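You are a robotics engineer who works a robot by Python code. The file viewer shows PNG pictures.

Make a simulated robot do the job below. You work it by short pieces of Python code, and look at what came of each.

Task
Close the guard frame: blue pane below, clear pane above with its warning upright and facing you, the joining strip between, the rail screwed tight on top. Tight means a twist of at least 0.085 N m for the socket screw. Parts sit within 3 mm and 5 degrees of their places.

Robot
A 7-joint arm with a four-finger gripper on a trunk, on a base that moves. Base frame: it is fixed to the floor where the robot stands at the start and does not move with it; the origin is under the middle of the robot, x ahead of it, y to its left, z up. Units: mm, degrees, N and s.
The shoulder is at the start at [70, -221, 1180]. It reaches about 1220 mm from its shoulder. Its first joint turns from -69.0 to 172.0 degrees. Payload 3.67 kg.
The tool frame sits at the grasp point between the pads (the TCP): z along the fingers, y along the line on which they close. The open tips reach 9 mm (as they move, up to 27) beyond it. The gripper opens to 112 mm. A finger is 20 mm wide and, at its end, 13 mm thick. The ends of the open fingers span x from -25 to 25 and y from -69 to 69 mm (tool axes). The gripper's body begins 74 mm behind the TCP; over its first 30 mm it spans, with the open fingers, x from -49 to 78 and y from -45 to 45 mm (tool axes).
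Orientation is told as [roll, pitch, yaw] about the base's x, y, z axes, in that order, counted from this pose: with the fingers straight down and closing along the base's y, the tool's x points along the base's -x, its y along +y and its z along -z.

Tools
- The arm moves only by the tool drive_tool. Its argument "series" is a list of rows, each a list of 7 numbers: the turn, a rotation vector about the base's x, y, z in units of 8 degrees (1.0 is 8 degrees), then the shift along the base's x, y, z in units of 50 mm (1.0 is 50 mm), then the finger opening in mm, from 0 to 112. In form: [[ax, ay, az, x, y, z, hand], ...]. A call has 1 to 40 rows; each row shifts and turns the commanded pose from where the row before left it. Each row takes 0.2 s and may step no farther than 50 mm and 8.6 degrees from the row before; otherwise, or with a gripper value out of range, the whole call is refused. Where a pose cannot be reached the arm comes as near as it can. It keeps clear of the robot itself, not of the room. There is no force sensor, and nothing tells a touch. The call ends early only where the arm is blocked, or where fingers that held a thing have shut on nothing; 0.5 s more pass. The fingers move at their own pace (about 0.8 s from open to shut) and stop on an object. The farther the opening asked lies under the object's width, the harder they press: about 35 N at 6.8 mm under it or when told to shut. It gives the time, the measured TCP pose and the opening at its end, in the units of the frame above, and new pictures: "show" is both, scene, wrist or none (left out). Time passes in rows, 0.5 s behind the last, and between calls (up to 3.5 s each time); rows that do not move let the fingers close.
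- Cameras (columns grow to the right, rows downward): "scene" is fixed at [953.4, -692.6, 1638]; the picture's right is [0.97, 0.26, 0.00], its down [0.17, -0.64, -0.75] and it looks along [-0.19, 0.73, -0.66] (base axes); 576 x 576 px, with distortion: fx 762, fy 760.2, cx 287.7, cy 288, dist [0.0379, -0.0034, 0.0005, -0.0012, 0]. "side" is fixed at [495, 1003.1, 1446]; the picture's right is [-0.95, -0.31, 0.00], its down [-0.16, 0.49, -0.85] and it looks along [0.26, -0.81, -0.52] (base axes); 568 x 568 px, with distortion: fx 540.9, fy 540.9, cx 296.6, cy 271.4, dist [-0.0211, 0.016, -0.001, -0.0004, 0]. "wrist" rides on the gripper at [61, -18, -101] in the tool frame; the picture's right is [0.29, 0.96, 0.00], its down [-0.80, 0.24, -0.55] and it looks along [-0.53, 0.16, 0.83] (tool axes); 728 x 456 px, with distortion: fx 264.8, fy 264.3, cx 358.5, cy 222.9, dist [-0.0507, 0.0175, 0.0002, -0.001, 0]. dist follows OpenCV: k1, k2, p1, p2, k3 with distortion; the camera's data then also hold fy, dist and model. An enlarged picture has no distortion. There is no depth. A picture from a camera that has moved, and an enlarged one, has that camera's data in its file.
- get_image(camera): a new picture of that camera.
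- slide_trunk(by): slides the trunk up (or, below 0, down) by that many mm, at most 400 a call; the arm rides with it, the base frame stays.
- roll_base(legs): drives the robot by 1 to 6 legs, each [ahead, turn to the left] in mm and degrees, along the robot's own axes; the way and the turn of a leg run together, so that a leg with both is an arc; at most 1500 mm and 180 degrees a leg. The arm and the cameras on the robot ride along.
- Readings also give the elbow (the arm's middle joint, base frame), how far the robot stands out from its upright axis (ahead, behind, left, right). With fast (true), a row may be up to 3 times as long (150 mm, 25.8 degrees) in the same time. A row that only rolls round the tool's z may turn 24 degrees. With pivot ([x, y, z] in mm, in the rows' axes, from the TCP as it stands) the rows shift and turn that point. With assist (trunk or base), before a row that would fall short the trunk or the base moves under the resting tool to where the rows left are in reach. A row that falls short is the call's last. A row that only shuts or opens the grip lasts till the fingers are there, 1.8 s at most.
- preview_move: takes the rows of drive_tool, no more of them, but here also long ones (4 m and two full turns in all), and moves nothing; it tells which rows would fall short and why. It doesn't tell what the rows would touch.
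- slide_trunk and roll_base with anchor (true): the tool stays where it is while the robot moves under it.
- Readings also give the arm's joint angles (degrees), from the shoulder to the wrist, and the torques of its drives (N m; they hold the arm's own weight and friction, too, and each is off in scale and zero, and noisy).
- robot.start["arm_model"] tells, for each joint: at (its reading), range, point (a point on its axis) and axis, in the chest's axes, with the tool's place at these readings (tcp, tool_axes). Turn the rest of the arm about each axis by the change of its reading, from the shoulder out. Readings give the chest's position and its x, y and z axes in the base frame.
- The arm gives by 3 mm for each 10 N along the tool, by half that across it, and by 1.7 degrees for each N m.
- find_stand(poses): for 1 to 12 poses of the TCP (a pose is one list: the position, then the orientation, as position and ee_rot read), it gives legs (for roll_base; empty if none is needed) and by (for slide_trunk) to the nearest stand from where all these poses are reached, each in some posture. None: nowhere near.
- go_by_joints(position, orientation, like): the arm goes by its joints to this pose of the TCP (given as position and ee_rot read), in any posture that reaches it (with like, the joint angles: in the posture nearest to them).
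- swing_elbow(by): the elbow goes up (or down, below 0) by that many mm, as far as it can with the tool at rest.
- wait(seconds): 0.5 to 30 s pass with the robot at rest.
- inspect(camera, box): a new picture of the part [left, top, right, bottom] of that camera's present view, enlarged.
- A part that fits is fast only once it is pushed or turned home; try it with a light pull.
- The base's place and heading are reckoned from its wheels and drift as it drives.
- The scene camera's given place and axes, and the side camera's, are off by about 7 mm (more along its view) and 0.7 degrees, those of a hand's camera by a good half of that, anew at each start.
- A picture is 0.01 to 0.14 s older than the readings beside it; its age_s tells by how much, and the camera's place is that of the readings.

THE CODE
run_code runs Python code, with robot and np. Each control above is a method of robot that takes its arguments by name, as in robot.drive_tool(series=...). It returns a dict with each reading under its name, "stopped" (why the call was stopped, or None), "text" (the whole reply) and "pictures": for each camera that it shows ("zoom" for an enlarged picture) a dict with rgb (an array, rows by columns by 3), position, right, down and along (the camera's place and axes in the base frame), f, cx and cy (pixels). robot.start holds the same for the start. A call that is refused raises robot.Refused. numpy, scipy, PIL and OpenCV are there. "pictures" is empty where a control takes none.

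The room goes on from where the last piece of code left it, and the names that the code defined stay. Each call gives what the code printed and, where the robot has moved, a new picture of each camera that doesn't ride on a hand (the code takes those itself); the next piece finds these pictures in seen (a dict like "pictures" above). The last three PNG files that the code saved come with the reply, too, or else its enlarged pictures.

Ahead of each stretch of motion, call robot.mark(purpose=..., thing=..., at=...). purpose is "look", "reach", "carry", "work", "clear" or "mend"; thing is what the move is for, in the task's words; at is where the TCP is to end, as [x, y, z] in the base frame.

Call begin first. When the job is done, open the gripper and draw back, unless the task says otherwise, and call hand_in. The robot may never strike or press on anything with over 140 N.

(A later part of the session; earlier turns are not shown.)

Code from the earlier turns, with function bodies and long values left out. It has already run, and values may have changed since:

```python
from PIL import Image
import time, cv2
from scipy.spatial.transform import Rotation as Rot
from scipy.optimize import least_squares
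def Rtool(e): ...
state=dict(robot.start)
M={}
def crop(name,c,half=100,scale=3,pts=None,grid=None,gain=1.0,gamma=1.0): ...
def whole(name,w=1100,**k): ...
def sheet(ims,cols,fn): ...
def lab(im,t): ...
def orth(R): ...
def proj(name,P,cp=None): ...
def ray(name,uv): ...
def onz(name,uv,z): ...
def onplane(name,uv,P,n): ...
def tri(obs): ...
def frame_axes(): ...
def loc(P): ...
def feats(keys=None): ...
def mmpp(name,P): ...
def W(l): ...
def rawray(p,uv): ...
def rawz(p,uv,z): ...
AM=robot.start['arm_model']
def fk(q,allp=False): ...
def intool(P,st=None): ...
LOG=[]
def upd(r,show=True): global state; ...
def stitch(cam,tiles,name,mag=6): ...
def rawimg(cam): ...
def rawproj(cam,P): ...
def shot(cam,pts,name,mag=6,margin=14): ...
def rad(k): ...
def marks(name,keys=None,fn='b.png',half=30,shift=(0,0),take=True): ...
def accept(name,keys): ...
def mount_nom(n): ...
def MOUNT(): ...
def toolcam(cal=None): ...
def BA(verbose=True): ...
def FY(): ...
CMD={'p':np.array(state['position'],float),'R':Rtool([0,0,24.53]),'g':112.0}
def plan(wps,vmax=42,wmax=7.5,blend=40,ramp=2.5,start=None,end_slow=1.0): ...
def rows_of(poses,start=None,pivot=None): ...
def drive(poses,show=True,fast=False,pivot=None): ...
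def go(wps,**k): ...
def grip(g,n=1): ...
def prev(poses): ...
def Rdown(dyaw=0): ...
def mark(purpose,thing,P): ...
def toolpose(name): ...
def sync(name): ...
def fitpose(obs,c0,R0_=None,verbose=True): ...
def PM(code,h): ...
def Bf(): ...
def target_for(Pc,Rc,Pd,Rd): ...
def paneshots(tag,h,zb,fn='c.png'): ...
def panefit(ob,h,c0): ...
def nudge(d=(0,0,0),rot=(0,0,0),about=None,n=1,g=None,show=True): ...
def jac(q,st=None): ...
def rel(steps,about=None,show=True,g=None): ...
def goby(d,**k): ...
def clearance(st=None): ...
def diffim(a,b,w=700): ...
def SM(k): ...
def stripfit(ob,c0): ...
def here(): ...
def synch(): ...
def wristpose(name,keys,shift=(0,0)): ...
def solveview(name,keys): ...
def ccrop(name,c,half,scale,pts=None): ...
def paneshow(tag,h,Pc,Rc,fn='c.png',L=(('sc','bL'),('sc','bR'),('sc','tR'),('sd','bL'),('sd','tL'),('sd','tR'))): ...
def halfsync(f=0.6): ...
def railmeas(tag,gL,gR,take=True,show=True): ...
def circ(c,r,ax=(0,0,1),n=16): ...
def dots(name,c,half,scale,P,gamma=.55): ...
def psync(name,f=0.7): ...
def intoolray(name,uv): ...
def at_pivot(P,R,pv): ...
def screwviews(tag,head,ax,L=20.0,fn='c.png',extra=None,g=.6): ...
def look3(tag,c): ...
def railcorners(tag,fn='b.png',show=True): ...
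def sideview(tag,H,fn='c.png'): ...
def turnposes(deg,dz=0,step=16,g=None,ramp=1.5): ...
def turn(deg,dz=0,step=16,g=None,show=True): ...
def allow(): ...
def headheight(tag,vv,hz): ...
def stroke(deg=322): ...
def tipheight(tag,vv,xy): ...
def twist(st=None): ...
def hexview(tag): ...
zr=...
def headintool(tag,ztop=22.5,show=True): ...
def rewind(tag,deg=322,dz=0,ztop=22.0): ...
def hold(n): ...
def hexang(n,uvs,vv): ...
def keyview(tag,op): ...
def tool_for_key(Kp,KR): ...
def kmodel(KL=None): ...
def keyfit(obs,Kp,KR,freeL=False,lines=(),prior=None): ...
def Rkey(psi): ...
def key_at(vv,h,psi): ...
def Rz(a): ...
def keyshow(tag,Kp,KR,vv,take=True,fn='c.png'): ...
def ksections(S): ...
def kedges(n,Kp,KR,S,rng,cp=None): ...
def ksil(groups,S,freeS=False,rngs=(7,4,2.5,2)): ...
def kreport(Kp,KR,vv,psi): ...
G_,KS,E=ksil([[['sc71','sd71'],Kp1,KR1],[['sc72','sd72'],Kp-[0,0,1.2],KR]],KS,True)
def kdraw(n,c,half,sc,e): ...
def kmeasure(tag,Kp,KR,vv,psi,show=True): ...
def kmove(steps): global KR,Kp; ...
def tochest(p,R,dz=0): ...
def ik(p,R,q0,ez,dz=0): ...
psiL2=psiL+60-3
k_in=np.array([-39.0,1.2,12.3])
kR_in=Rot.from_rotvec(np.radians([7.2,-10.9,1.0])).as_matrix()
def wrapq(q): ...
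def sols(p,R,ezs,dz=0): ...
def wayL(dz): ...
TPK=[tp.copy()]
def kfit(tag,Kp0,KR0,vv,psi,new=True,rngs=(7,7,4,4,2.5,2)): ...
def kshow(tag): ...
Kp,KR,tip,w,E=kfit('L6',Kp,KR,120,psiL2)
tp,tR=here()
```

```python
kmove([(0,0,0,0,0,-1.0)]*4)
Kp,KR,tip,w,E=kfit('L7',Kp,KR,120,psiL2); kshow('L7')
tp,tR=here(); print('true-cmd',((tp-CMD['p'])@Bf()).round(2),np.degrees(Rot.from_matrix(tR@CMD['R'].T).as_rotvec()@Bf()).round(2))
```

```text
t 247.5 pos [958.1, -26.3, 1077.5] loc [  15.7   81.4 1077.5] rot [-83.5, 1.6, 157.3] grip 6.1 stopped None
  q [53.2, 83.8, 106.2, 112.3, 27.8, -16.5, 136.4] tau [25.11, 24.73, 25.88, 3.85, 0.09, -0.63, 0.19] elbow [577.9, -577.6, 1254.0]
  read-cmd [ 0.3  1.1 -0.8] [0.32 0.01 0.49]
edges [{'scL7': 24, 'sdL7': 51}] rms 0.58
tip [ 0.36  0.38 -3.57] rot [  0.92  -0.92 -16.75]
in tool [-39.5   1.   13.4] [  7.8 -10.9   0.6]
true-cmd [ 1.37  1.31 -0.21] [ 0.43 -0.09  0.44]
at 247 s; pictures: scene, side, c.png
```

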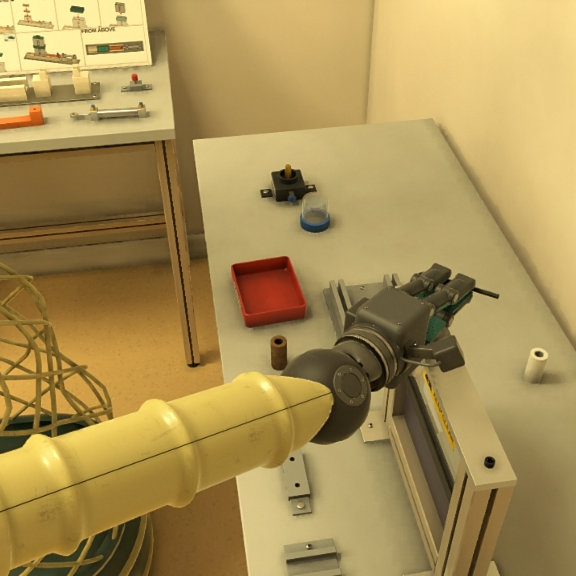

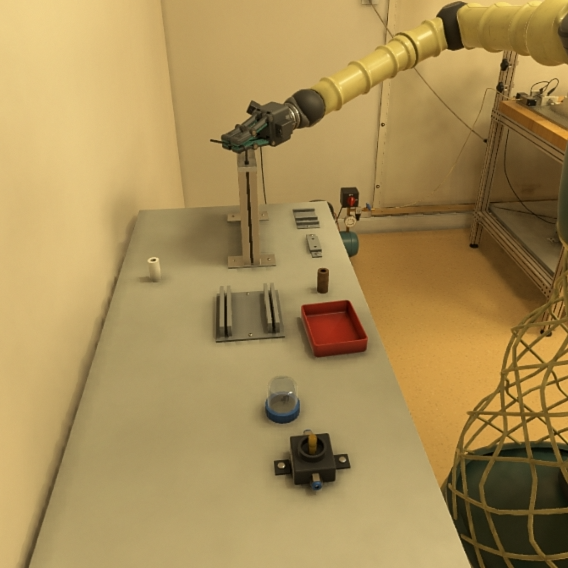

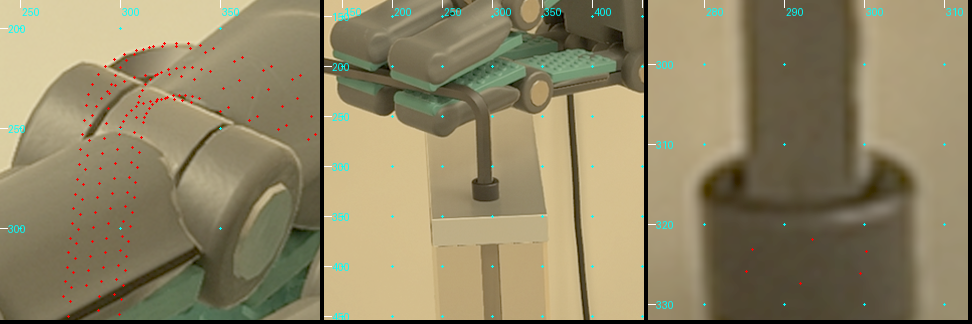

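```python
for s in LOG[-22:]:
    c=s.get('cmd')
    e=np.degrees(Rot.from_matrix(Rtool(s['ee_rot'])@c[1].T).as_rotvec()).round(2) if c else None
    d=(np.array(s['position'])-c[0]).round(1) if c else None
    print(s['time'],loc(np.array(s['position'])).round(1),s['ee_rot'],e,d,s['joint angles'],s['joint torques'],s['grip_width'])
print([k for k in M][-60:])
```

```text
207.4 [-168.7 -101.6  843.6] [0.1, 0.0, -64.8] [-0.11 -0.08 -0.05] [ 2.1 -0.6  1.8] [143.7, 90.7, 23.2, 114.9, 83.8, 78.2, -65.5] [19.29, -30.29, 23.98, 3.23, -0.28, -0.12, 0.01] 17.0
208.5 [-168.6 -106.1  847.3] [0.2, 9.7, -64.6] [-0.19 -0.31  0.13] [1.1 0.8 3.4] [144.9, 94.2, 24.5, 111.1, 92.1, 78.3, -72.9] [18.07, -30.49, 24.34, 4.4, 0.35, -0.19, -0.01] 17.0
210.4 [-157.6 -105.7  836.3] [0.2, 10.2, -65.1] [ 0.08 -0.18 -0.04] [ 1.5  2.1 -0. ] [143.8, 91.0, 22.4, 109.6, 94.3, 74.0, -73.0] [21.2, -31.24, 26.21, 3.34, 0.36, -0.11, 0.0] 17.0
211.2 [-158.5 -106.2  836.1] [0.2, 10.2, -65.1] [ 0.08 -0.18 -0.04] [ 0.9  1.2 -0.2] [143.8, 90.9, 22.4, 109.5, 94.4, 73.9, -73.1] [21.25, -31.33, 26.22, 3.37, 0.13, -0.12, -0.01] 5.9
215.9 [ -35.5  -99.2 1085.8] [93.5, -0.5, -27.4] [-0.09  0.13  0.11] [ 1.5 -1.   1.5] [166.5, 120.4, 28.6, 106.2, 135.6, 39.9, -154.7] [17.9, -37.79, 24.89, 9.53, 1.28, -0.59, -0.04] 5.9
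222.0 [  -2.7 -156.3 1083.5] [-85.7, 0.7, 132.2] [-0.1   0.01  0.08] [-1.7  2.3 -2.4] [131.5, 102.8, 47.3, 109.2, 138.6, 9.7, 31.5] [17.02, -27.01, 28.63, 5.56, 0.36, -0.82, -0.07] 5.9
223.0 [  -1.7 -161.3 1082.5] [-84.0, 0.9, 132.0] [ 0.31  0.31 -0.07] [-1.3  0.6 -0.8] [126.6, 101.7, 51.4, 108.8, 135.7, 9.7, 35.1] [16.44, -24.8, 29.44, 4.79, 0.18, -0.88, -0.02] 5.9
224.0 [  -1.  -162.8 1079.8] [-84.2, 0.9, 132.5] [0.32 0.44 0.13] [-0.   0.3 -0.3] [129.0, 102.1, 49.3, 108.4, 137.1, 10.6, 33.3] [15.29, -25.63, 28.36, 4.61, 0.01, -0.75, -0.05] 5.9
225.4 [  -1.4 -161.8 1078.1] [-84.1, 0.9, 132.4] [0.25 0.51 0.03] [-0.9  0.6 -0.1] [130.6, 102.3, 47.6, 107.9, 138.1, 11.1, 32.0] [16.94, -26.53, 29.3, 3.58, 0.01, -1.01, -0.08] 5.9
226.8 [  -6.7 -161.7 1076.9] [-84.1, 1.2, 125.6] [0.06 0.3  0.23] [-1.   0.1 -1. ] [97.5, 100.0, 74.4, 111.8, 130.7, -1.8, 44.0] [14.3, -5.17, 27.34, 2.32, -0.3, -0.81, -0.11] 6.5
228.4 [  -9.2 -160.1 1077.3] [-84.0, 1.2, 121.3] [0.04 0.38 0.93] [-1.   1.  -0.9] [72.3, 99.8, 96.0, 114.0, 143.5, -9.8, 34.5] [16.99, 13.65, 29.57, -0.31, -0.21, -1.61, -0.07] 6.1
230.5 [  -5.4 -161.2 1087. ] [-84.2, 0.9, 123.6] [0.38 0.38 0.23] [0.9 1.1 0. ] [75.9, 99.7, 94.1, 113.3, 138.4, -6.3, 39.3] [16.03, 10.07, 29.01, 2.48, -0.14, -0.97, -0.08] 6.1
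232.8 [ -13.2  -19.4 1104.3] [-83.9, 1.6, 120.0] [ 0.11 -0.31  3.  ] [ 40.2 -92.7  17.4] [20.6, 100.0, 146.6, 128.3, 164.3, -29.5, 19.1] [19.3, 33.58, 25.83, 1.87, -1.12, -0.5, 0.0] 6.1
234.8 [ -12.4  -19.4 1223.3] [-83.9, 1.6, 120.1] None None [20.9, 100.0, 146.4, 128.3, 164.2, -29.5, 19.2] [19.76, 34.3, 26.13, 1.83, -0.96, -0.51, -0.05] 6.1
239.8 [  27.5   87.9 1085. ] [-83.1, 1.4, 173.8] [ 0.19  0.25 -0.22] [ 1.1 -1.3 -2. ] [62.4, 79.5, 100.2, 102.8, 1.1, -35.3, 161.5] [29.81, 16.53, 27.91, 4.74, 1.21, -0.51, -0.03] 6.1
240.5 [  26.8   87.  1083.8] [-83.9, 1.2, 174.6] [ 0.19  0.22 -0.2 ] [ 1.4 -0.7 -0.2] [61.9, 79.4, 100.3, 102.3, 2.3, -36.8, 160.5] [30.01, 17.18, 28.42, 4.54, 1.2, -0.57, -0.02] 6.1
241.0 [  26.5   86.8 1082. ] [-83.9, 1.2, 174.6] [ 0.47  0.35 -0.2 ] [ 0.7 -1.2 -0.4] [61.8, 79.3, 100.2, 102.2, 2.4, -36.8, 160.3] [30.29, 17.19, 28.24, 4.67, 1.21, -0.53, -0.02] 6.1
242.3 [  26.6   87.4 1078.3] [-83.5, 1.3, 174.5] [ 0.33  0.41 -0.31] [ 0.1 -0.1  0. ] [62.0, 79.2, 99.9, 102.0, 1.9, -36.9, 160.4] [30.63, 17.3, 27.65, 4.3, 1.05, -0.44, -0.09] 6.1
244.1 [  21.6   83.4 1077.9] [-83.2, 1.5, 167.2] [0.05 0.23 0.38] [ 0.  -0.6 -0.4] [59.9, 81.5, 100.8, 106.6, 8.3, -27.5, 154.9] [27.13, 19.22, 26.14, 3.73, 0.75, -0.15, 0.0] 6.1
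245.2 [  21.3   83.9 1078.1] [-83.4, 1.5, 164.0] [0.25 0.18 0.18] [ 0.8  1.6 -0.2] [58.4, 82.3, 101.9, 108.3, 12.7, -24.1, 150.8] [25.98, 20.16, 24.59, 3.08, 0.51, -0.19, -0.03] 6.1
246.4 [  17.9   81.6 1078. ] [-83.5, 1.5, 161.0] [0.35 0.13 0.19] [ 0.1 -0.1 -0.3] [56.5, 83.0, 103.3, 110.1, 18.3, -20.7, 145.5] [25.96, 23.3, 25.65, 3.55, 0.49, -0.41, 0.04] 6.1
247.5 [  15.7   81.4 1077.5] [-83.5, 1.6, 157.3] [0.32 0.01 0.49] [ 0.3  1.1 -0.8] [53.2, 83.8, 106.2, 112.3, 27.8, -16.5, 136.4] [25.11, 24.73, 25.88, 3.85, 0.09, -0.63, 0.19] 6.1
['w630', 'sc63b0', 'sd63b0', 'w631', 'sc63b1', 'sd63b1', 'sc64', 'sd64', 'w64', 'w64m', 'sd64b', 'w65', 'sd65', 'w66', 'sd66', 'w67', 'w67b', 'sd67b', 'w68', 'sd68', 'w69', 'w69b', 'sd69b', 'w70', 'sd70', 'sc71', 'sd71', 'sc72', 'sd72', 'sc73', 'sd73', 'sc74', 'sd74', 'sc75', 'sd75', 'sc76', 'sd76', 'sc77', 'sd77', 'sc78', 'sd78', 'sc79', 'sd79', 'sc79r', 'scL0', 'sdL0', 'scL1', 'sdL1', 'scL2', 'sdL2', 'scL3', 'sdL3', 'scL4', 'sdL4', 'scL5', 'sdL5', 'scL6', 'sdL6', 'scL7', 'sdL7']
at 247 s; pictures: none, as the robot has not moved
```

```python
kmove([(0,0,0,0,0,-1.0)]*4)
Kp,KR,tip,w,E=kfit('L8',Kp,KR,120,psiL2); kshow('L8')
tp,tR=here(); print('true-cmd',((tp-CMD['p'])@Bf()).round(2),np.degrees(Rot.from_matrix(tR@CMD['R'].T).as_rotvec()@Bf()).round(2))
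```

```text
t 248.6 pos [957.0, -29.4, 1077.9] loc [  13.4   79.1 1077.9] rot [-83.6, 1.6, 153.0] grip 6.1 stopped None
  q [46.6, 84.4, 112.4, 114.8, 45.3, -12.3, 119.0] tau [22.22, 25.3, 22.1, 5.4, -0.14, -0.69, 0.07] elbow [569.4, -583.7, 1251.9]
  read-cmd [ 1.3  0.1 -0.4] [ 0.41 -0.05  0.19]
edges [{'scL8': 24, 'sdL8': 49}] rms 0.71
tip [ 0.25  0.08 -3.15] rot [  1.03  -0.66 -20.97]
in tool [-39.6   0.6  14.3] [  7.7 -11.2   1. ]
true-cmd [ 0.55  0.13 -0.08] [ 0.42 -0.19 -0.04]
at 249 s; pictures: scene, side, c.png
```

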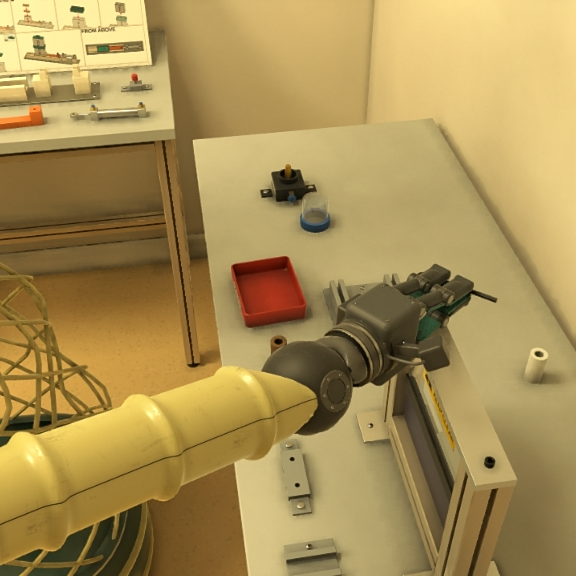

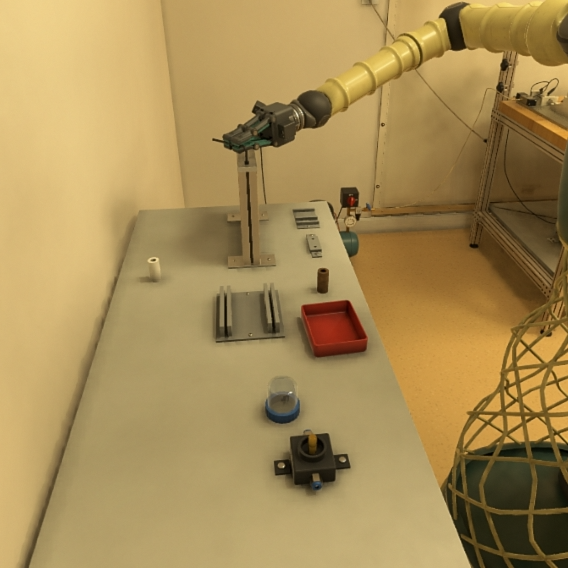

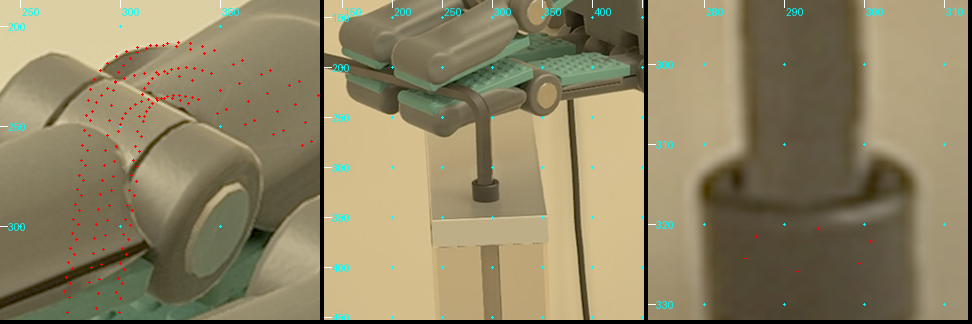

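```python
ims=[crop('sd'+t,proj('sd'+t,W((0,120,zr+6))),18,8,gamma=.6,gain=1.6) for t in ['L0','L3','L4','L5','L6','L7','L8']]
sheet(ims,4,'a.png')
shot('wrist',[W((0,120,zr+6)),Kp+KR@[80,0,0],Kp+KR@[40,0,0]],'wL8'); whole('wL8',gamma=.6).save('b.png')
ims=[]
for n in ['w64','w64m','sc64','w631']:
    for vv in (120,-120):
        try:
            q=proj(n,W((0,vv,zr+6))); q2=proj(n,W((5,vv,zr+6))); q3=proj(n,W((0,vv+5,zr+6))); r=max(np.linalg.norm(q2-q),np.linalg.norm(q3-q))*1.8
            print(n,vv,q.round(),r.round()); ims.append(crop(n,q,int(r),140/r,gamma=.5,gain=1.4))
        except Exception as e: print(n,e)
sheet(ims,4,'c.png')
```

```text
w64 120 [-2548.  1479.] 143.0
w64 -120 [538888. 534038.] 1660258.0
w64 min() iterable argument is empty
w64m 120 [-3496.   495.] 143.0
w64m -120 [537940. 533054.] 1660258.0
w64m min() iterable argument is empty
sc64 120 [293. 290.] 45.0
sc64 -120 [ 729. 1302.] 56.0
w631 120 [362. 259.] 104.0
w631 -120 [ 13767. -30588.] 12835.0
w631 min() iterable argument is empty
at 249 s; pictures: a.png, b.png, c.png
```

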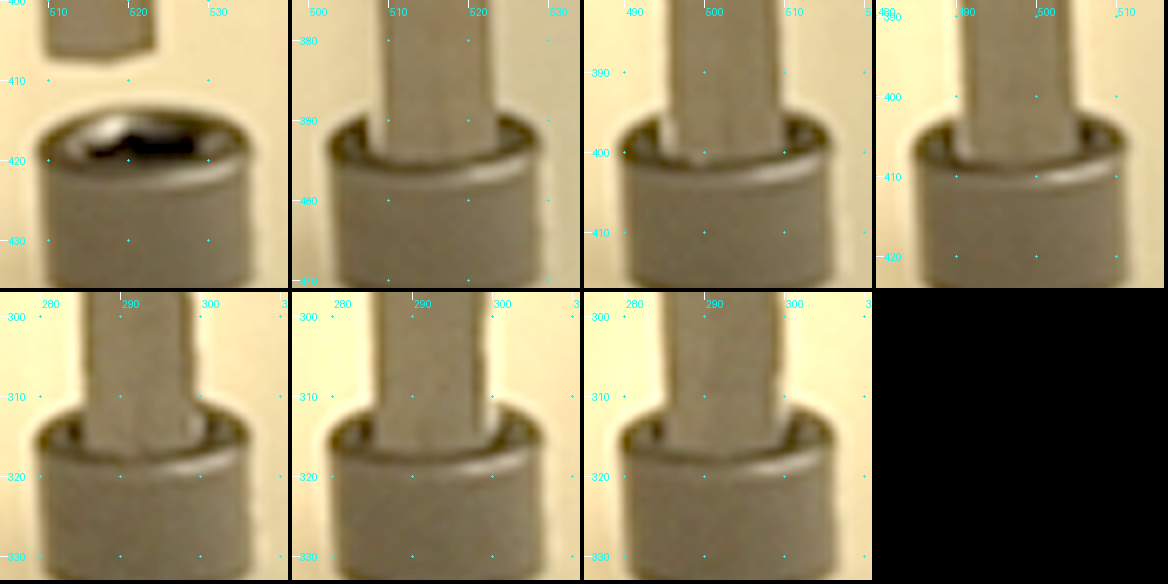

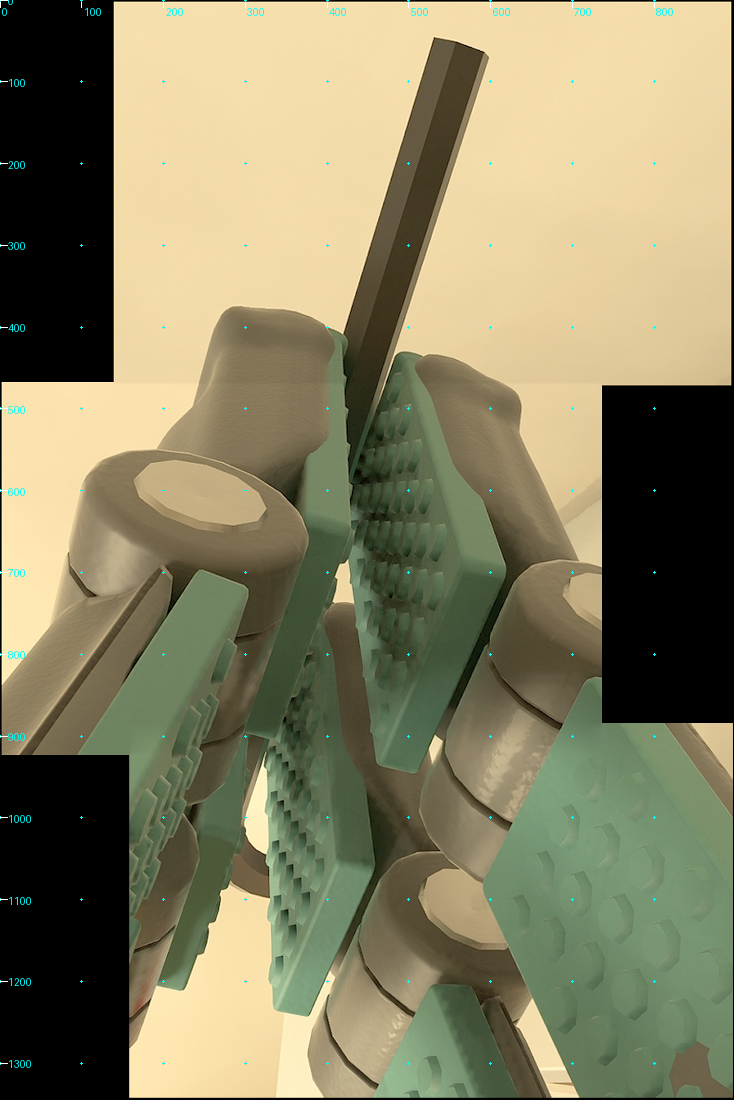

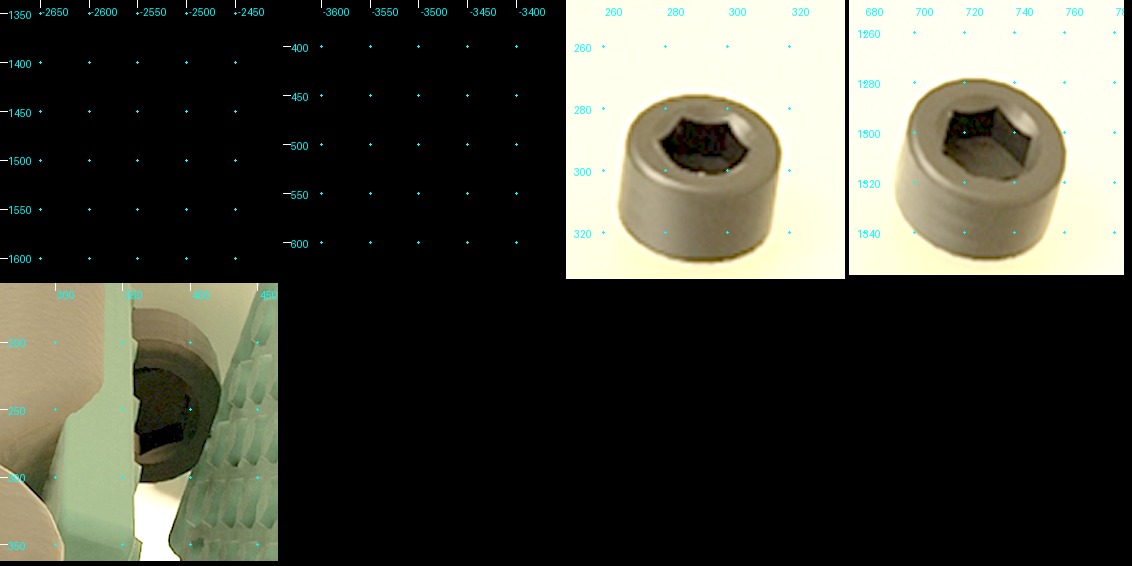

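```python
def turnposes(n,step):
    c=W((0,120,zr+3))+(CMD['p']-TPK[0]); p,R=CMD['p'].copy(),CMD['R'].copy(); ps=[]
    for i in range(n):
        D=Rot.from_rotvec([0,0,np.radians(step)]).as_matrix(); p=c+D@(p-c); R=D@R; ps.append((p,R,0))
    return ps
prev(turnposes(20,-2))
print((CMD['p']-TPK[0])@Bf())
def kturn(tag,n,step,vv=120,psi=None,d=(0,0,0)):
    global Kp,KR,tip,w,E
    kmove([(d[0]/n,d[1]/n,d[2]/n,0,0,step)]*n)
    Kp,KR,tip,w,E=kfit(tag,Kp,KR,vv,psiL2 if psi is None else psi)
    shot('wrist',[Kp+KR@[0,0,0],Kp+KR@[80,0,0],Kp+KR@[40,0,0]],'w'+tag)
    tp,tR=here(); print('true-cmd',((tp-CMD['p'])@Bf()).round(2),np.degrees(Rot.from_matrix(tR@CMD['R'].T).as_rotvec()@Bf()).round(2))
kturn('L9',4,-1.5); kshow('L9')
```

```text
20 every row is in reach
[-1.307633    1.05017749 -0.16391111]
t 249.7 pos [951.6, -31.3, 1078.3] loc [   7.7   79.7 1078.3] rot [-83.3, 1.7, 147.1] grip 6.1 stopped None
  q [36.2, 84.7, 122.7, 118.0, 85.1, -9.8, 79.4] tau [23.61, 30.57, 24.94, 6.13, 0.35, -1.24, -0.1] elbow [562.9, -586.3, 1249.7]
  read-cmd [-0.5  1.2  0. ] [ 0.1  -0.02  0.28]
edges [{'scL9': 18, 'sdL9': 49}] rms 0.46
tip [ 0.2   0.05 -3.28] rot [  0.72  -0.73 -26.52]
in tool [-38.3   2.1  13.8] [  7.8 -11.2   0.9]
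true-cmd [0.78 1.82 1.42] [ 0.13 -0.1   0.36]
at 250 s; pictures: scene, side, c.png
```

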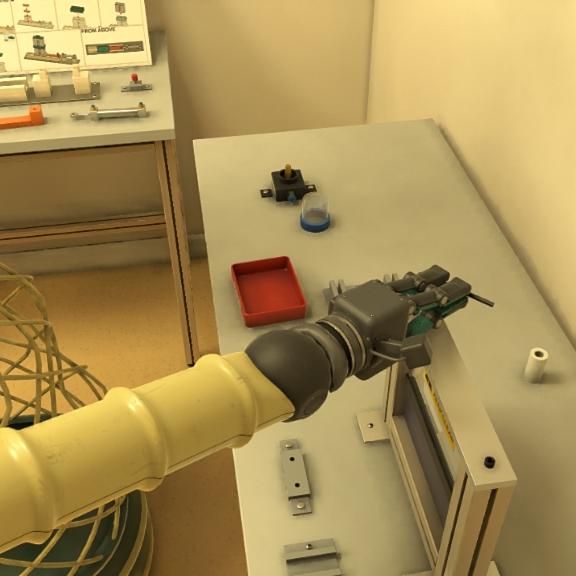

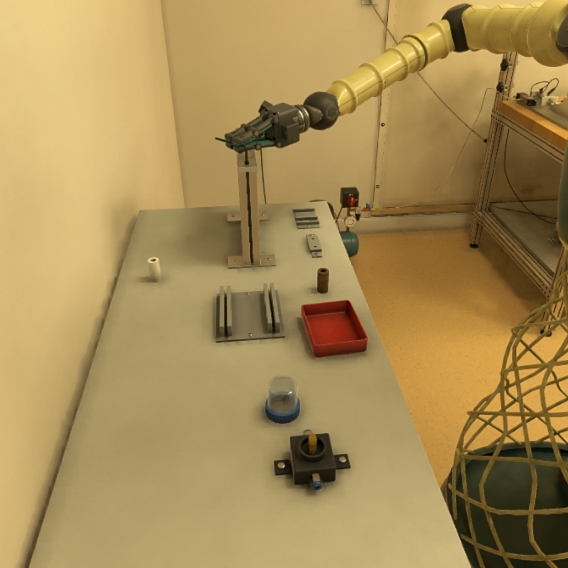

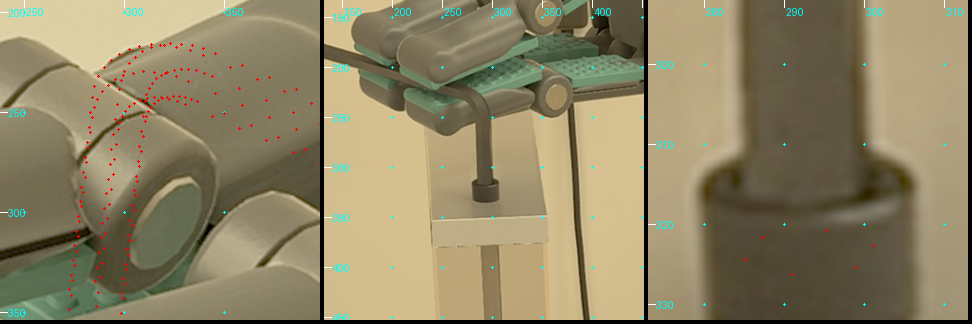

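```python
L_=[s for s in LOG if 'joint torques' in s]; print(len(L_)); print({k:v for k,v in L_[-1].items() if k not in('text','cmd')})
Qs=np.array([s['joint angles'] for s in L_]); Ts=np.array([s['joint torques'] for s in L_]); tt=np.array([s['time'] for s in L_])
r_=robot.get_image(camera='wrist'); print({k:v for k,v in r_.items() if k not in('pictures',)})
```

```text
137
{'stopped': None, 'time': 249.7, 'position': [951.6, -31.3, 1078.3], 'ee_rot': [-83.3, 1.7, 147.1], 'grip_width': 6.1, 'joint angles': [36.2, 84.7, 122.7, 118.0, 85.1, -9.8, 79.4], 'joint torques': [23.61, 30.57, 24.94, 6.13, 0.35, -1.24, -0.1], 'elbow': [562.9, -586.3, 1249.7], "joints allow a turn about the tool's z of": [90.0, -260.0], 'trunk travel left (down, up)': [-748.0, 92.0], 'robot x, y, heading': [136.7, 29.3, 24.5], 'stands out': [755.0, 280.0, 300.0, 820.0], 'chest position': [136.3, 27.8, 1300.7], 'chest axes': [[0.9096, 0.4154, -0.0005], [-0.4154, 0.9096, 0.0005], [0.0007, -0.0003, 1.0]]}
{'stopped': None, 'text': 'taken', 'taken': ''}
at 250 s; pictures: none, as the robot has not moved
```

```python
def feats(q):
    R=np.eye(3);t=np.zeros(3);Rs=[];axs=[]
    for i in range(7):
        a=np.array(AM['axis'][i]);a=a/np.linalg.norm(a); axs.append(R@a); R=R@Rot.from_rotvec(a*np.radians(q[i]-AM['at'][i])).as_matrix(); Rs.append(R)
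    F=np.zeros((7,21))
    for j in range(7):
        for i in range(j,7):
            for k in range(3): F[j,3*i+k]=axs[j]@np.cross(Rs[i][:,k],[0,0,1.])
    return F
FF=np.array([feats(q) for q in Qs]); dq=np.diff(Qs,axis=0,prepend=Qs[:1])
SG=np.zeros_like(dq)
for i in range(1,len(dq)): SG[i]=np.where(abs(dq[i])>0.25,np.sign(dq[i]),SG[i-1])
def model(x): return (FF@x[:21])*(1+x[21:28])+x[28:35]+x[35:42]*SG
free=~(((tt>225)&(tt<229))|(tt>242))
sig=np.array([1,1,1,.6,.15,.12,.05])
s=least_squares(lambda x:np.r_[((model(x)-Ts)/sig)[free].ravel(),x[21:28]/.05,x[:21]*1e-3],np.zeros(42),loss='soft_l1')
XG=s.x; RES=Ts-model(XG); print('scale',XG[21:28].round(3),'off',XG[28:35].round(2),'fric',XG[35:].round(2)); print('mad',(1.48*np.median(abs(RES[free]),0)).round(2))
Rc=np.array(state['chest axes']).T
for i in range(len(tt)-22,len(tt)):
    P,Rt,pts,axs=fk(Qs[i],True); print(tt[i],RES[i].round(2),'axis z',axs[:,2].round(2))
```

```text
scale [ 0.062 -0.073  0.127 -0.096  0.008 -0.026 -0.001] off [ 0.76  0.3   3.4   2.24  0.07  0.18 -0.02] fric [ 0.11 -0.12 -0.   -0.05  0.01 -0.02  0.  ]
mad [0.67 0.61 0.47 0.39 0.14 0.1  0.04]
210.4 [ 0.35  0.2   0.11 -0.25  0.08  0.11  0.03] axis z [ 0.   -0.59 -0.01  0.97 -0.22  0.17 -0.98]
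211.2 [ 0.34  0.13  0.1  -0.19 -0.15  0.1   0.02] axis z [ 0.   -0.59 -0.01  0.97 -0.22  0.17 -0.98]
215.9 [-0.04 -0.85 -0.27 -0.11  0.13  0.04 -0.02] axis z [ 0.   -0.23 -0.49  0.85  0.33  0.9   0.06]
222.0 [ 0.89 -0.04  0.16  0.73  0.14  0.03 -0.05] axis z [ 0.   -0.75 -0.15  0.99  0.02  0.84 -0.07]
223.0 [ 0.15 -0.44  0.86  0.24 -0.    0.08 -0.  ] axis z [ 0.   -0.8  -0.12  0.99 -0.    0.8  -0.1 ]
224.0 [-1.22  0.37 -0.22 -0.1  -0.22  0.19 -0.03] axis z [ 0.   -0.78 -0.13  0.99  0.    0.82 -0.1 ]
225.4 [ 0.37  0.4   0.71 -1.25 -0.24 -0.11 -0.06] axis z [ 0.   -0.76 -0.14  0.99  0.    0.83 -0.1 ]
226.8 [-1.34 -0.18 -0.84 -1.01 -0.17  0.37 -0.09] axis z [ 0.   -0.99 -0.02  0.99 -0.12  0.7  -0.1 ]
228.4 [ 1.02  0.77  1.92 -2.78  0.12 -0.67 -0.05] axis z [ 0.   -0.95  0.05  0.98 -0.2   0.81 -0.1 ]
230.5 [-0.25 -0.36  1.12 -0.08  0.11  0.13 -0.06] axis z [ 0.   -0.97  0.04  0.98 -0.17  0.76 -0.1 ]
232.8 [-0.03 -0.37  0.76  0.15 -0.2   0.01  0.02] axis z [ 0.   -0.35  0.16  0.96 -0.27  0.93 -0.11]
234.8 [ 0.25  0.41  1.05  0.12 -0.04  0.   -0.03] axis z [ 0.   -0.36  0.16  0.96 -0.27  0.93 -0.1 ]
239.8 [-0.43 -0.47  0.88 -0.05  0.03 -0.13 -0.01] axis z [ 0.   -0.89 -0.08  0.95 -0.27 -0.95 -0.12]
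240.5 [-0.03 -0.13  1.45 -0.28 -0.03 -0.14  0.  ] axis z [ 0.   -0.88 -0.09  0.95 -0.27 -0.94 -0.11]
241.0 [ 0.21 -0.17  1.3  -0.17 -0.01 -0.1   0.  ] axis z [ 0.   -0.88 -0.09  0.95 -0.28 -0.94 -0.11]
242.3 [ 0.47  0.05  0.71 -0.53 -0.16 -0.02 -0.07] axis z [ 0.   -0.88 -0.09  0.95 -0.28 -0.94 -0.11]
244.1 [-1.04  1.09 -0.54 -1.22 -0.19  0.48  0.02] axis z [ 0.   -0.87 -0.07  0.94 -0.29 -0.91 -0.12]
245.2 [-1.47  1.25 -1.97 -1.97 -0.31  0.55 -0.01] axis z [ 0.   -0.85 -0.07  0.94 -0.29 -0.88 -0.12]
246.4 [-0.8   3.45 -0.76 -1.64 -0.19  0.49  0.06] axis z [ 0.   -0.83 -0.07  0.94 -0.3  -0.83 -0.11]
247.5 [-0.84  3.28 -0.35 -1.5  -0.41  0.5   0.21] axis z [ 0.   -0.8  -0.06  0.94 -0.3  -0.74 -0.11]
248.6 [-2.92  0.87 -3.9  -0.21 -0.4   0.8   0.09] axis z [ 0.   -0.73 -0.07  0.93 -0.29 -0.51 -0.11]
249.7 [-0.69  2.2  -0.78  0.18  0.44  0.5  -0.08] axis z [ 0.   -0.59 -0.07  0.93 -0.28  0.15 -0.11]
at 250 s; pictures: none, as the robot has not moved
```

```python
def wrench(q,res,n=1,sg=np.array([.67,.61,.6,.39,.14,.1,.04])):
    P,Rt,pts,axs=fk(q,True); T=P+Rt@(k_in+kR_in@[0,KS[1]-2,0])
    J=np.c_[np.cross(axs,(T-pts)/1000),axs]   # tau = J @ [F,M] exerted by the tool
    A=np.r_[J/sg[:,None],np.diag(1/np.array([8,8,8,.06,.06,3]))]; b=np.r_[res/sg,np.zeros(6)]
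    x=np.linalg.lstsq(A,b,rcond=None)[0]; C=np.linalg.inv(A.T@A); return x,np.sqrt(np.diag(C))
for i in range(len(tt)-19,len(tt)):
    x,sd=wrench(Qs[i],RES[i]); s=L_[i]; P,Rt=fk(Qs[i]); Rc=np.array(s['chest axes']).T
    e=np.degrees(Rot.from_matrix(Rtool(s['ee_rot'])@(Rc@Rt).T).as_rotvec()); d=np.array(s['position'])-(Rc@P+s['chest position'])
    print(tt[i],'F',x[:3].round(1),'Mz',x[5].round(2),'+-',sd[5].round(2),'read-fk',e.round(2),d.round(1))
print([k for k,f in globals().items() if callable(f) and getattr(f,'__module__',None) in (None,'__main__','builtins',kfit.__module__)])
```

```text
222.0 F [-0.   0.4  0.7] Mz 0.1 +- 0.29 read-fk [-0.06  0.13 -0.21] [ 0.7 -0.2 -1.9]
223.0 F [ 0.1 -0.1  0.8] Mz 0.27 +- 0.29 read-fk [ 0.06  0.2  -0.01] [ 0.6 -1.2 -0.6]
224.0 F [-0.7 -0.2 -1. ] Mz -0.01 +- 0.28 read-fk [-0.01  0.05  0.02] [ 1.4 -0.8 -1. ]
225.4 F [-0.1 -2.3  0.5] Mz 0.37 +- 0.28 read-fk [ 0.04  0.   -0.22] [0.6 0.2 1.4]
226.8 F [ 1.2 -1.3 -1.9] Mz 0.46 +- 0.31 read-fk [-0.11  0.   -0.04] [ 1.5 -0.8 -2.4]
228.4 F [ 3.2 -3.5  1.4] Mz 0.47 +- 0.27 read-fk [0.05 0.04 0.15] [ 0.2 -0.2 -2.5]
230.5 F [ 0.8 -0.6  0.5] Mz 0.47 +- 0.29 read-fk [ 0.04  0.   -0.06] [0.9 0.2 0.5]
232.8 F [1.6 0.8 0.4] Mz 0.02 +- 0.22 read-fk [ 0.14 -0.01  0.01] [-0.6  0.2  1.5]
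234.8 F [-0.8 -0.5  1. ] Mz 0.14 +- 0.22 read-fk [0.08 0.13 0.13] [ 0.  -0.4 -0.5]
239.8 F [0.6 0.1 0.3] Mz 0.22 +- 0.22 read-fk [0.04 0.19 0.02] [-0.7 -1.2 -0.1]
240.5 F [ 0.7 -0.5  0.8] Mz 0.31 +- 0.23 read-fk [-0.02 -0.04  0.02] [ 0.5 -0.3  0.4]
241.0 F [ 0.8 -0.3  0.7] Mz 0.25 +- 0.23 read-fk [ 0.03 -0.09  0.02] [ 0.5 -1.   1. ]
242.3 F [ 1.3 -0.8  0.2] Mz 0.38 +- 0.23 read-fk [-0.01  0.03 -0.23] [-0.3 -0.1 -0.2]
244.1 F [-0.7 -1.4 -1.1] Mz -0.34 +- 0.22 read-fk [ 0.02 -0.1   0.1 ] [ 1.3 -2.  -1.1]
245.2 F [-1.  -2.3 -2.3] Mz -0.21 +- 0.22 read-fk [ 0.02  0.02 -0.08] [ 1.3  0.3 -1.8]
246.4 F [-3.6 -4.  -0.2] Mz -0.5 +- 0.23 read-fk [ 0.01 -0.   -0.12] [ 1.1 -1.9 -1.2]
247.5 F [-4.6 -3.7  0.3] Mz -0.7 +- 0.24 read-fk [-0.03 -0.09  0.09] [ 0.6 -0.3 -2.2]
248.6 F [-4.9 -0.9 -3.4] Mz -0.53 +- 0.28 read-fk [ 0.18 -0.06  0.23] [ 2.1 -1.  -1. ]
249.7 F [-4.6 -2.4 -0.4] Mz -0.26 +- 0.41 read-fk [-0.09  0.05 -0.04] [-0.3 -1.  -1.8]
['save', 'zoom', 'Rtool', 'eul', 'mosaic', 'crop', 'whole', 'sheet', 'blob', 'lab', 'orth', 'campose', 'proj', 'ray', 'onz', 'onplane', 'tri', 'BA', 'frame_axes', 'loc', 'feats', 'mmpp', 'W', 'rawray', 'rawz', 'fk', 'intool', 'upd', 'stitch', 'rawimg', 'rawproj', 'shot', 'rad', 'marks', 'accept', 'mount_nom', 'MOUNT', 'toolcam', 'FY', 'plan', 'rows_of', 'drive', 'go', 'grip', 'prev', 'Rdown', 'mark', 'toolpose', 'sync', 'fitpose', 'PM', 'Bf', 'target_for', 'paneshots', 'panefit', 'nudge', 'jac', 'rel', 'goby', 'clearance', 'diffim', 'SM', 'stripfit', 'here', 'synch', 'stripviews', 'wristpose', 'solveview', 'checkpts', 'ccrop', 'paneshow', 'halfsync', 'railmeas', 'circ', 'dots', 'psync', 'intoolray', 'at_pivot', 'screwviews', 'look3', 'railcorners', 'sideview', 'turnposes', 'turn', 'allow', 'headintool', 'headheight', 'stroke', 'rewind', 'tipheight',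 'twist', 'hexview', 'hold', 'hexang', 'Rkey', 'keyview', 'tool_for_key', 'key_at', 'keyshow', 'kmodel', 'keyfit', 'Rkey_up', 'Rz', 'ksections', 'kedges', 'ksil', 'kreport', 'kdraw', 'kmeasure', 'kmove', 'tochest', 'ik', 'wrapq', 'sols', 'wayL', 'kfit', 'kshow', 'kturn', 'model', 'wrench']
at 250 s; pictures: none, as the robot has not moved
```

```python
mark('clear','left socket screw: unload the hex key and lift it out',CMD['p']+[0,0,12])
kturn('L10',3,1.0,d=(0.7,0.5,0)); kshow('L10')
def lastwrench():
    q=np.array(state['joint angles']); res=np.array(state['joint torques'])-((feats(q)@XG[:21])*(1+XG[21:28])+XG[28:35]); x,sd=wrench(q,res); print('res',res.round(2),'F',x[:3].round(1),'Mz',x[5].round(2),'+-',sd[5].round(2))
lastwrench()
```

```text
t 250.6 pos [955.5, -31.3, 1077.4] loc [  11.2   78.  1077.4] rot [-83.1, 1.3, 149.8] grip 6.1 stopped None
  q [40.4, 84.7, 118.6, 116.5, 63.5, -10.0, 101.3] tau [23.73, 27.7, 26.13, 4.12, -0.19, -0.97, -0.05] elbow [563.4, -584.0, 1249.3]
  read-cmd [ 1.1 -1.  -0.9] [ 0.13  0.43 -0.02]
edges [{'scL10': 25, 'sdL10': 49}] rms 0.36
tip [ 0.26  0.12 -3.15] rot [  3.13  -1.48 -24.05]
in tool [-39.    0.6  13.5] [ 10.3 -11.2   1.4]
true-cmd [-0.56 -0.46 -0.29] [ 0.34  0.27 -0.18]
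res [-1.    0.63  0.26 -1.71 -0.26  0.73 -0.03] F [ 1.1 -1.1 -2. ] Mz -0.41 +- 0.35
at 251 s; pictures: scene, side, c.png
```

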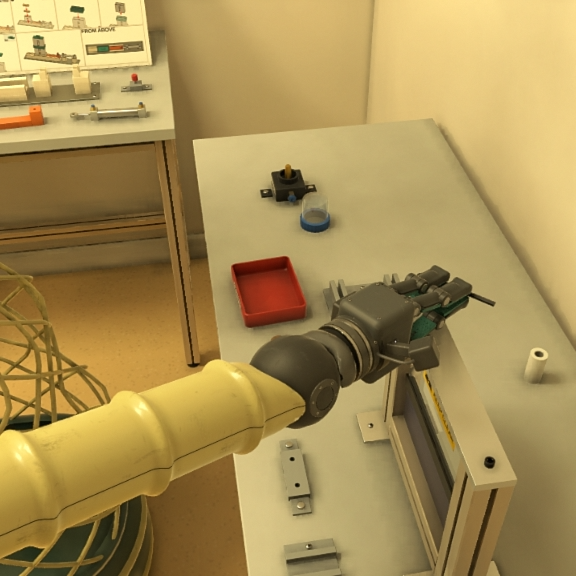

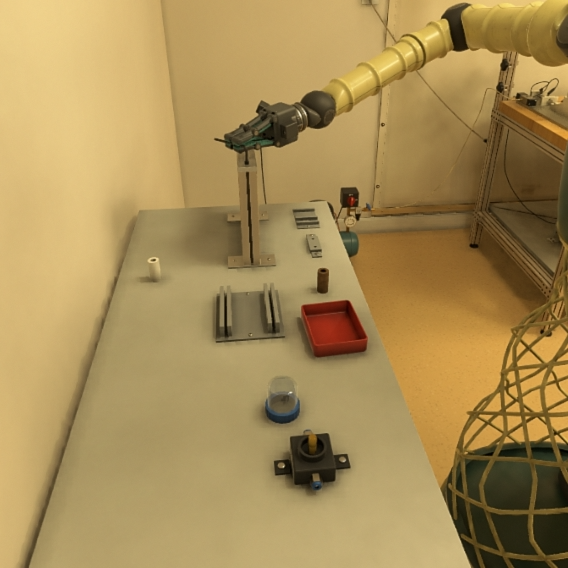

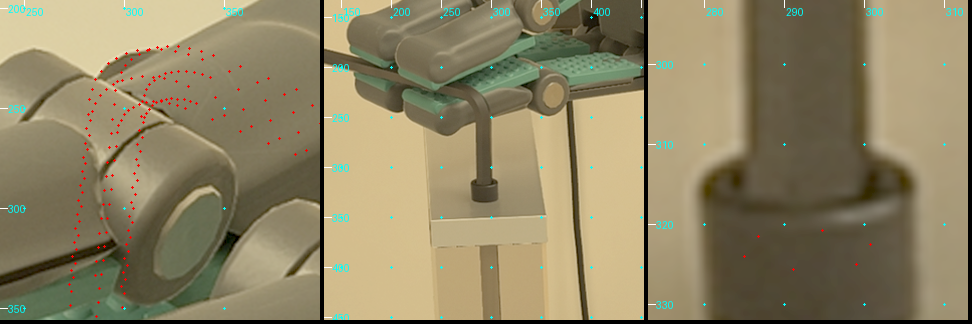

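```python
shot('scene',[W((0,-120,zr+6))],'scR10')
def rect(n,vv,half=6.5,sc=36,z=None,gamma=.5,gain=1.4):
    z=zr+5.75 if z is None else z; N=int(2*half*sc); g=(np.arange(N)-N/2+.5)/sc
    U,Vv=np.meshgrid(g,-g); P=W((0,vv,z))+U.reshape(-1,1)*Bf()[:,0]+Vv.reshape(-1,1)*Bf()[:,1]
    q=proj(n,P).reshape(N,N,2).astype(np.float32); im=cv2.remap(M[n]['rgb'],q[...,0],q[...,1],cv2.INTER_CUBIC)
    return np.clip(255*gain*(im/255.)**gamma,0,255).astype(np.uint8)
sheet([lab(Image.fromarray(rect(n,vv)),n) for n,vv in [('sc64',-120),('sc79r',-120),('scR10',-120)]],3,'c.png')
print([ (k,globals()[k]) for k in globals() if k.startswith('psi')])
```

```text
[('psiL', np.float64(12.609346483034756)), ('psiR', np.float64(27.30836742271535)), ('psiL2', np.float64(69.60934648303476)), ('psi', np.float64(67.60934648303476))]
at 251 s; pictures: c.png
```

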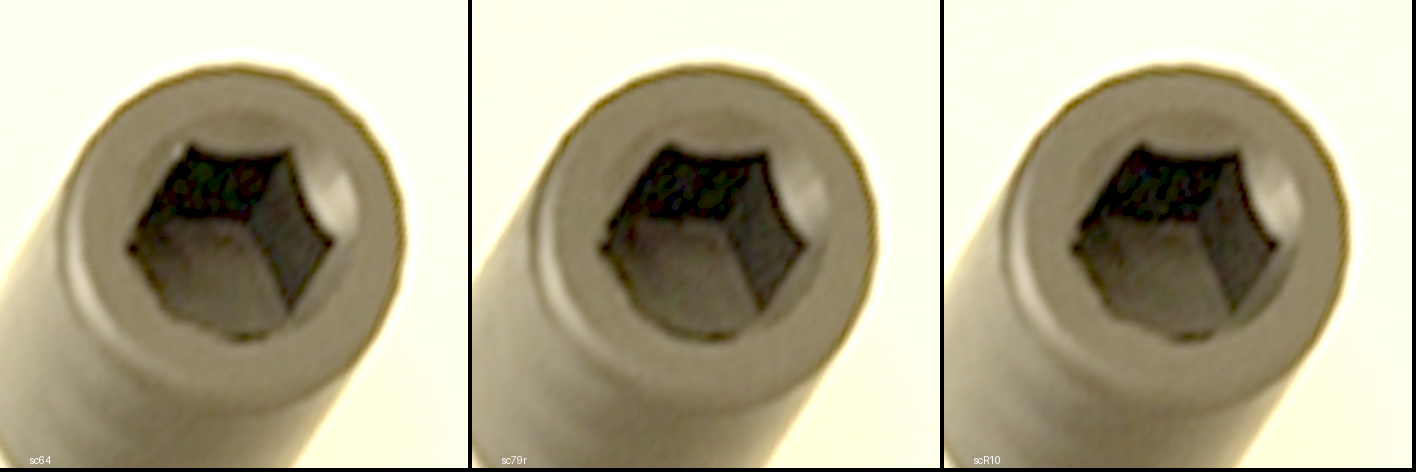

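```python
mark('work','left socket screw: tighten with the hex key',key_at(120,-3,psiL2-34)[0])
kturn('L11',5,-1.9); kshow('L11'); lastwrench()
```

```text
t 252.0 pos [949.1, -32.2, 1078.3] loc [   5.1   79.9 1078.3] rot [-83.0, 1.7, 140.6] grip 6.1 stopped None
  q [37.9, 85.1, 120.0, 121.2, 125.5, -14.6, 39.9] tau [23.5, 30.71, 27.03, 3.91, -0.11, -1.63, 0.05] elbow [558.6, -590.9, 1252.8]
  read-cmd [0.5 2.3 0. ] [-0.14  0.16  0.27]
edges [{'scL11': 2, 'sdL11': 41}] rms 0.19
tip [ 0.12 -3.58 -4.45] rot [  3.97  -0.58 -33.49]
in tool [-33.2   2.1   8.7] [ 10.3 -10.9   3.3]
true-cmd [ 2.2   2.82 -0.5 ] [-0.03  0.13  0.25]
res [-0.27  3.22  1.82 -2.29  0.33 -0.52  0.07] F [-2.4 -4.7  1.6] Mz -0.19 +- 0.26
at 252 s; pictures: scene, side, c.png
```

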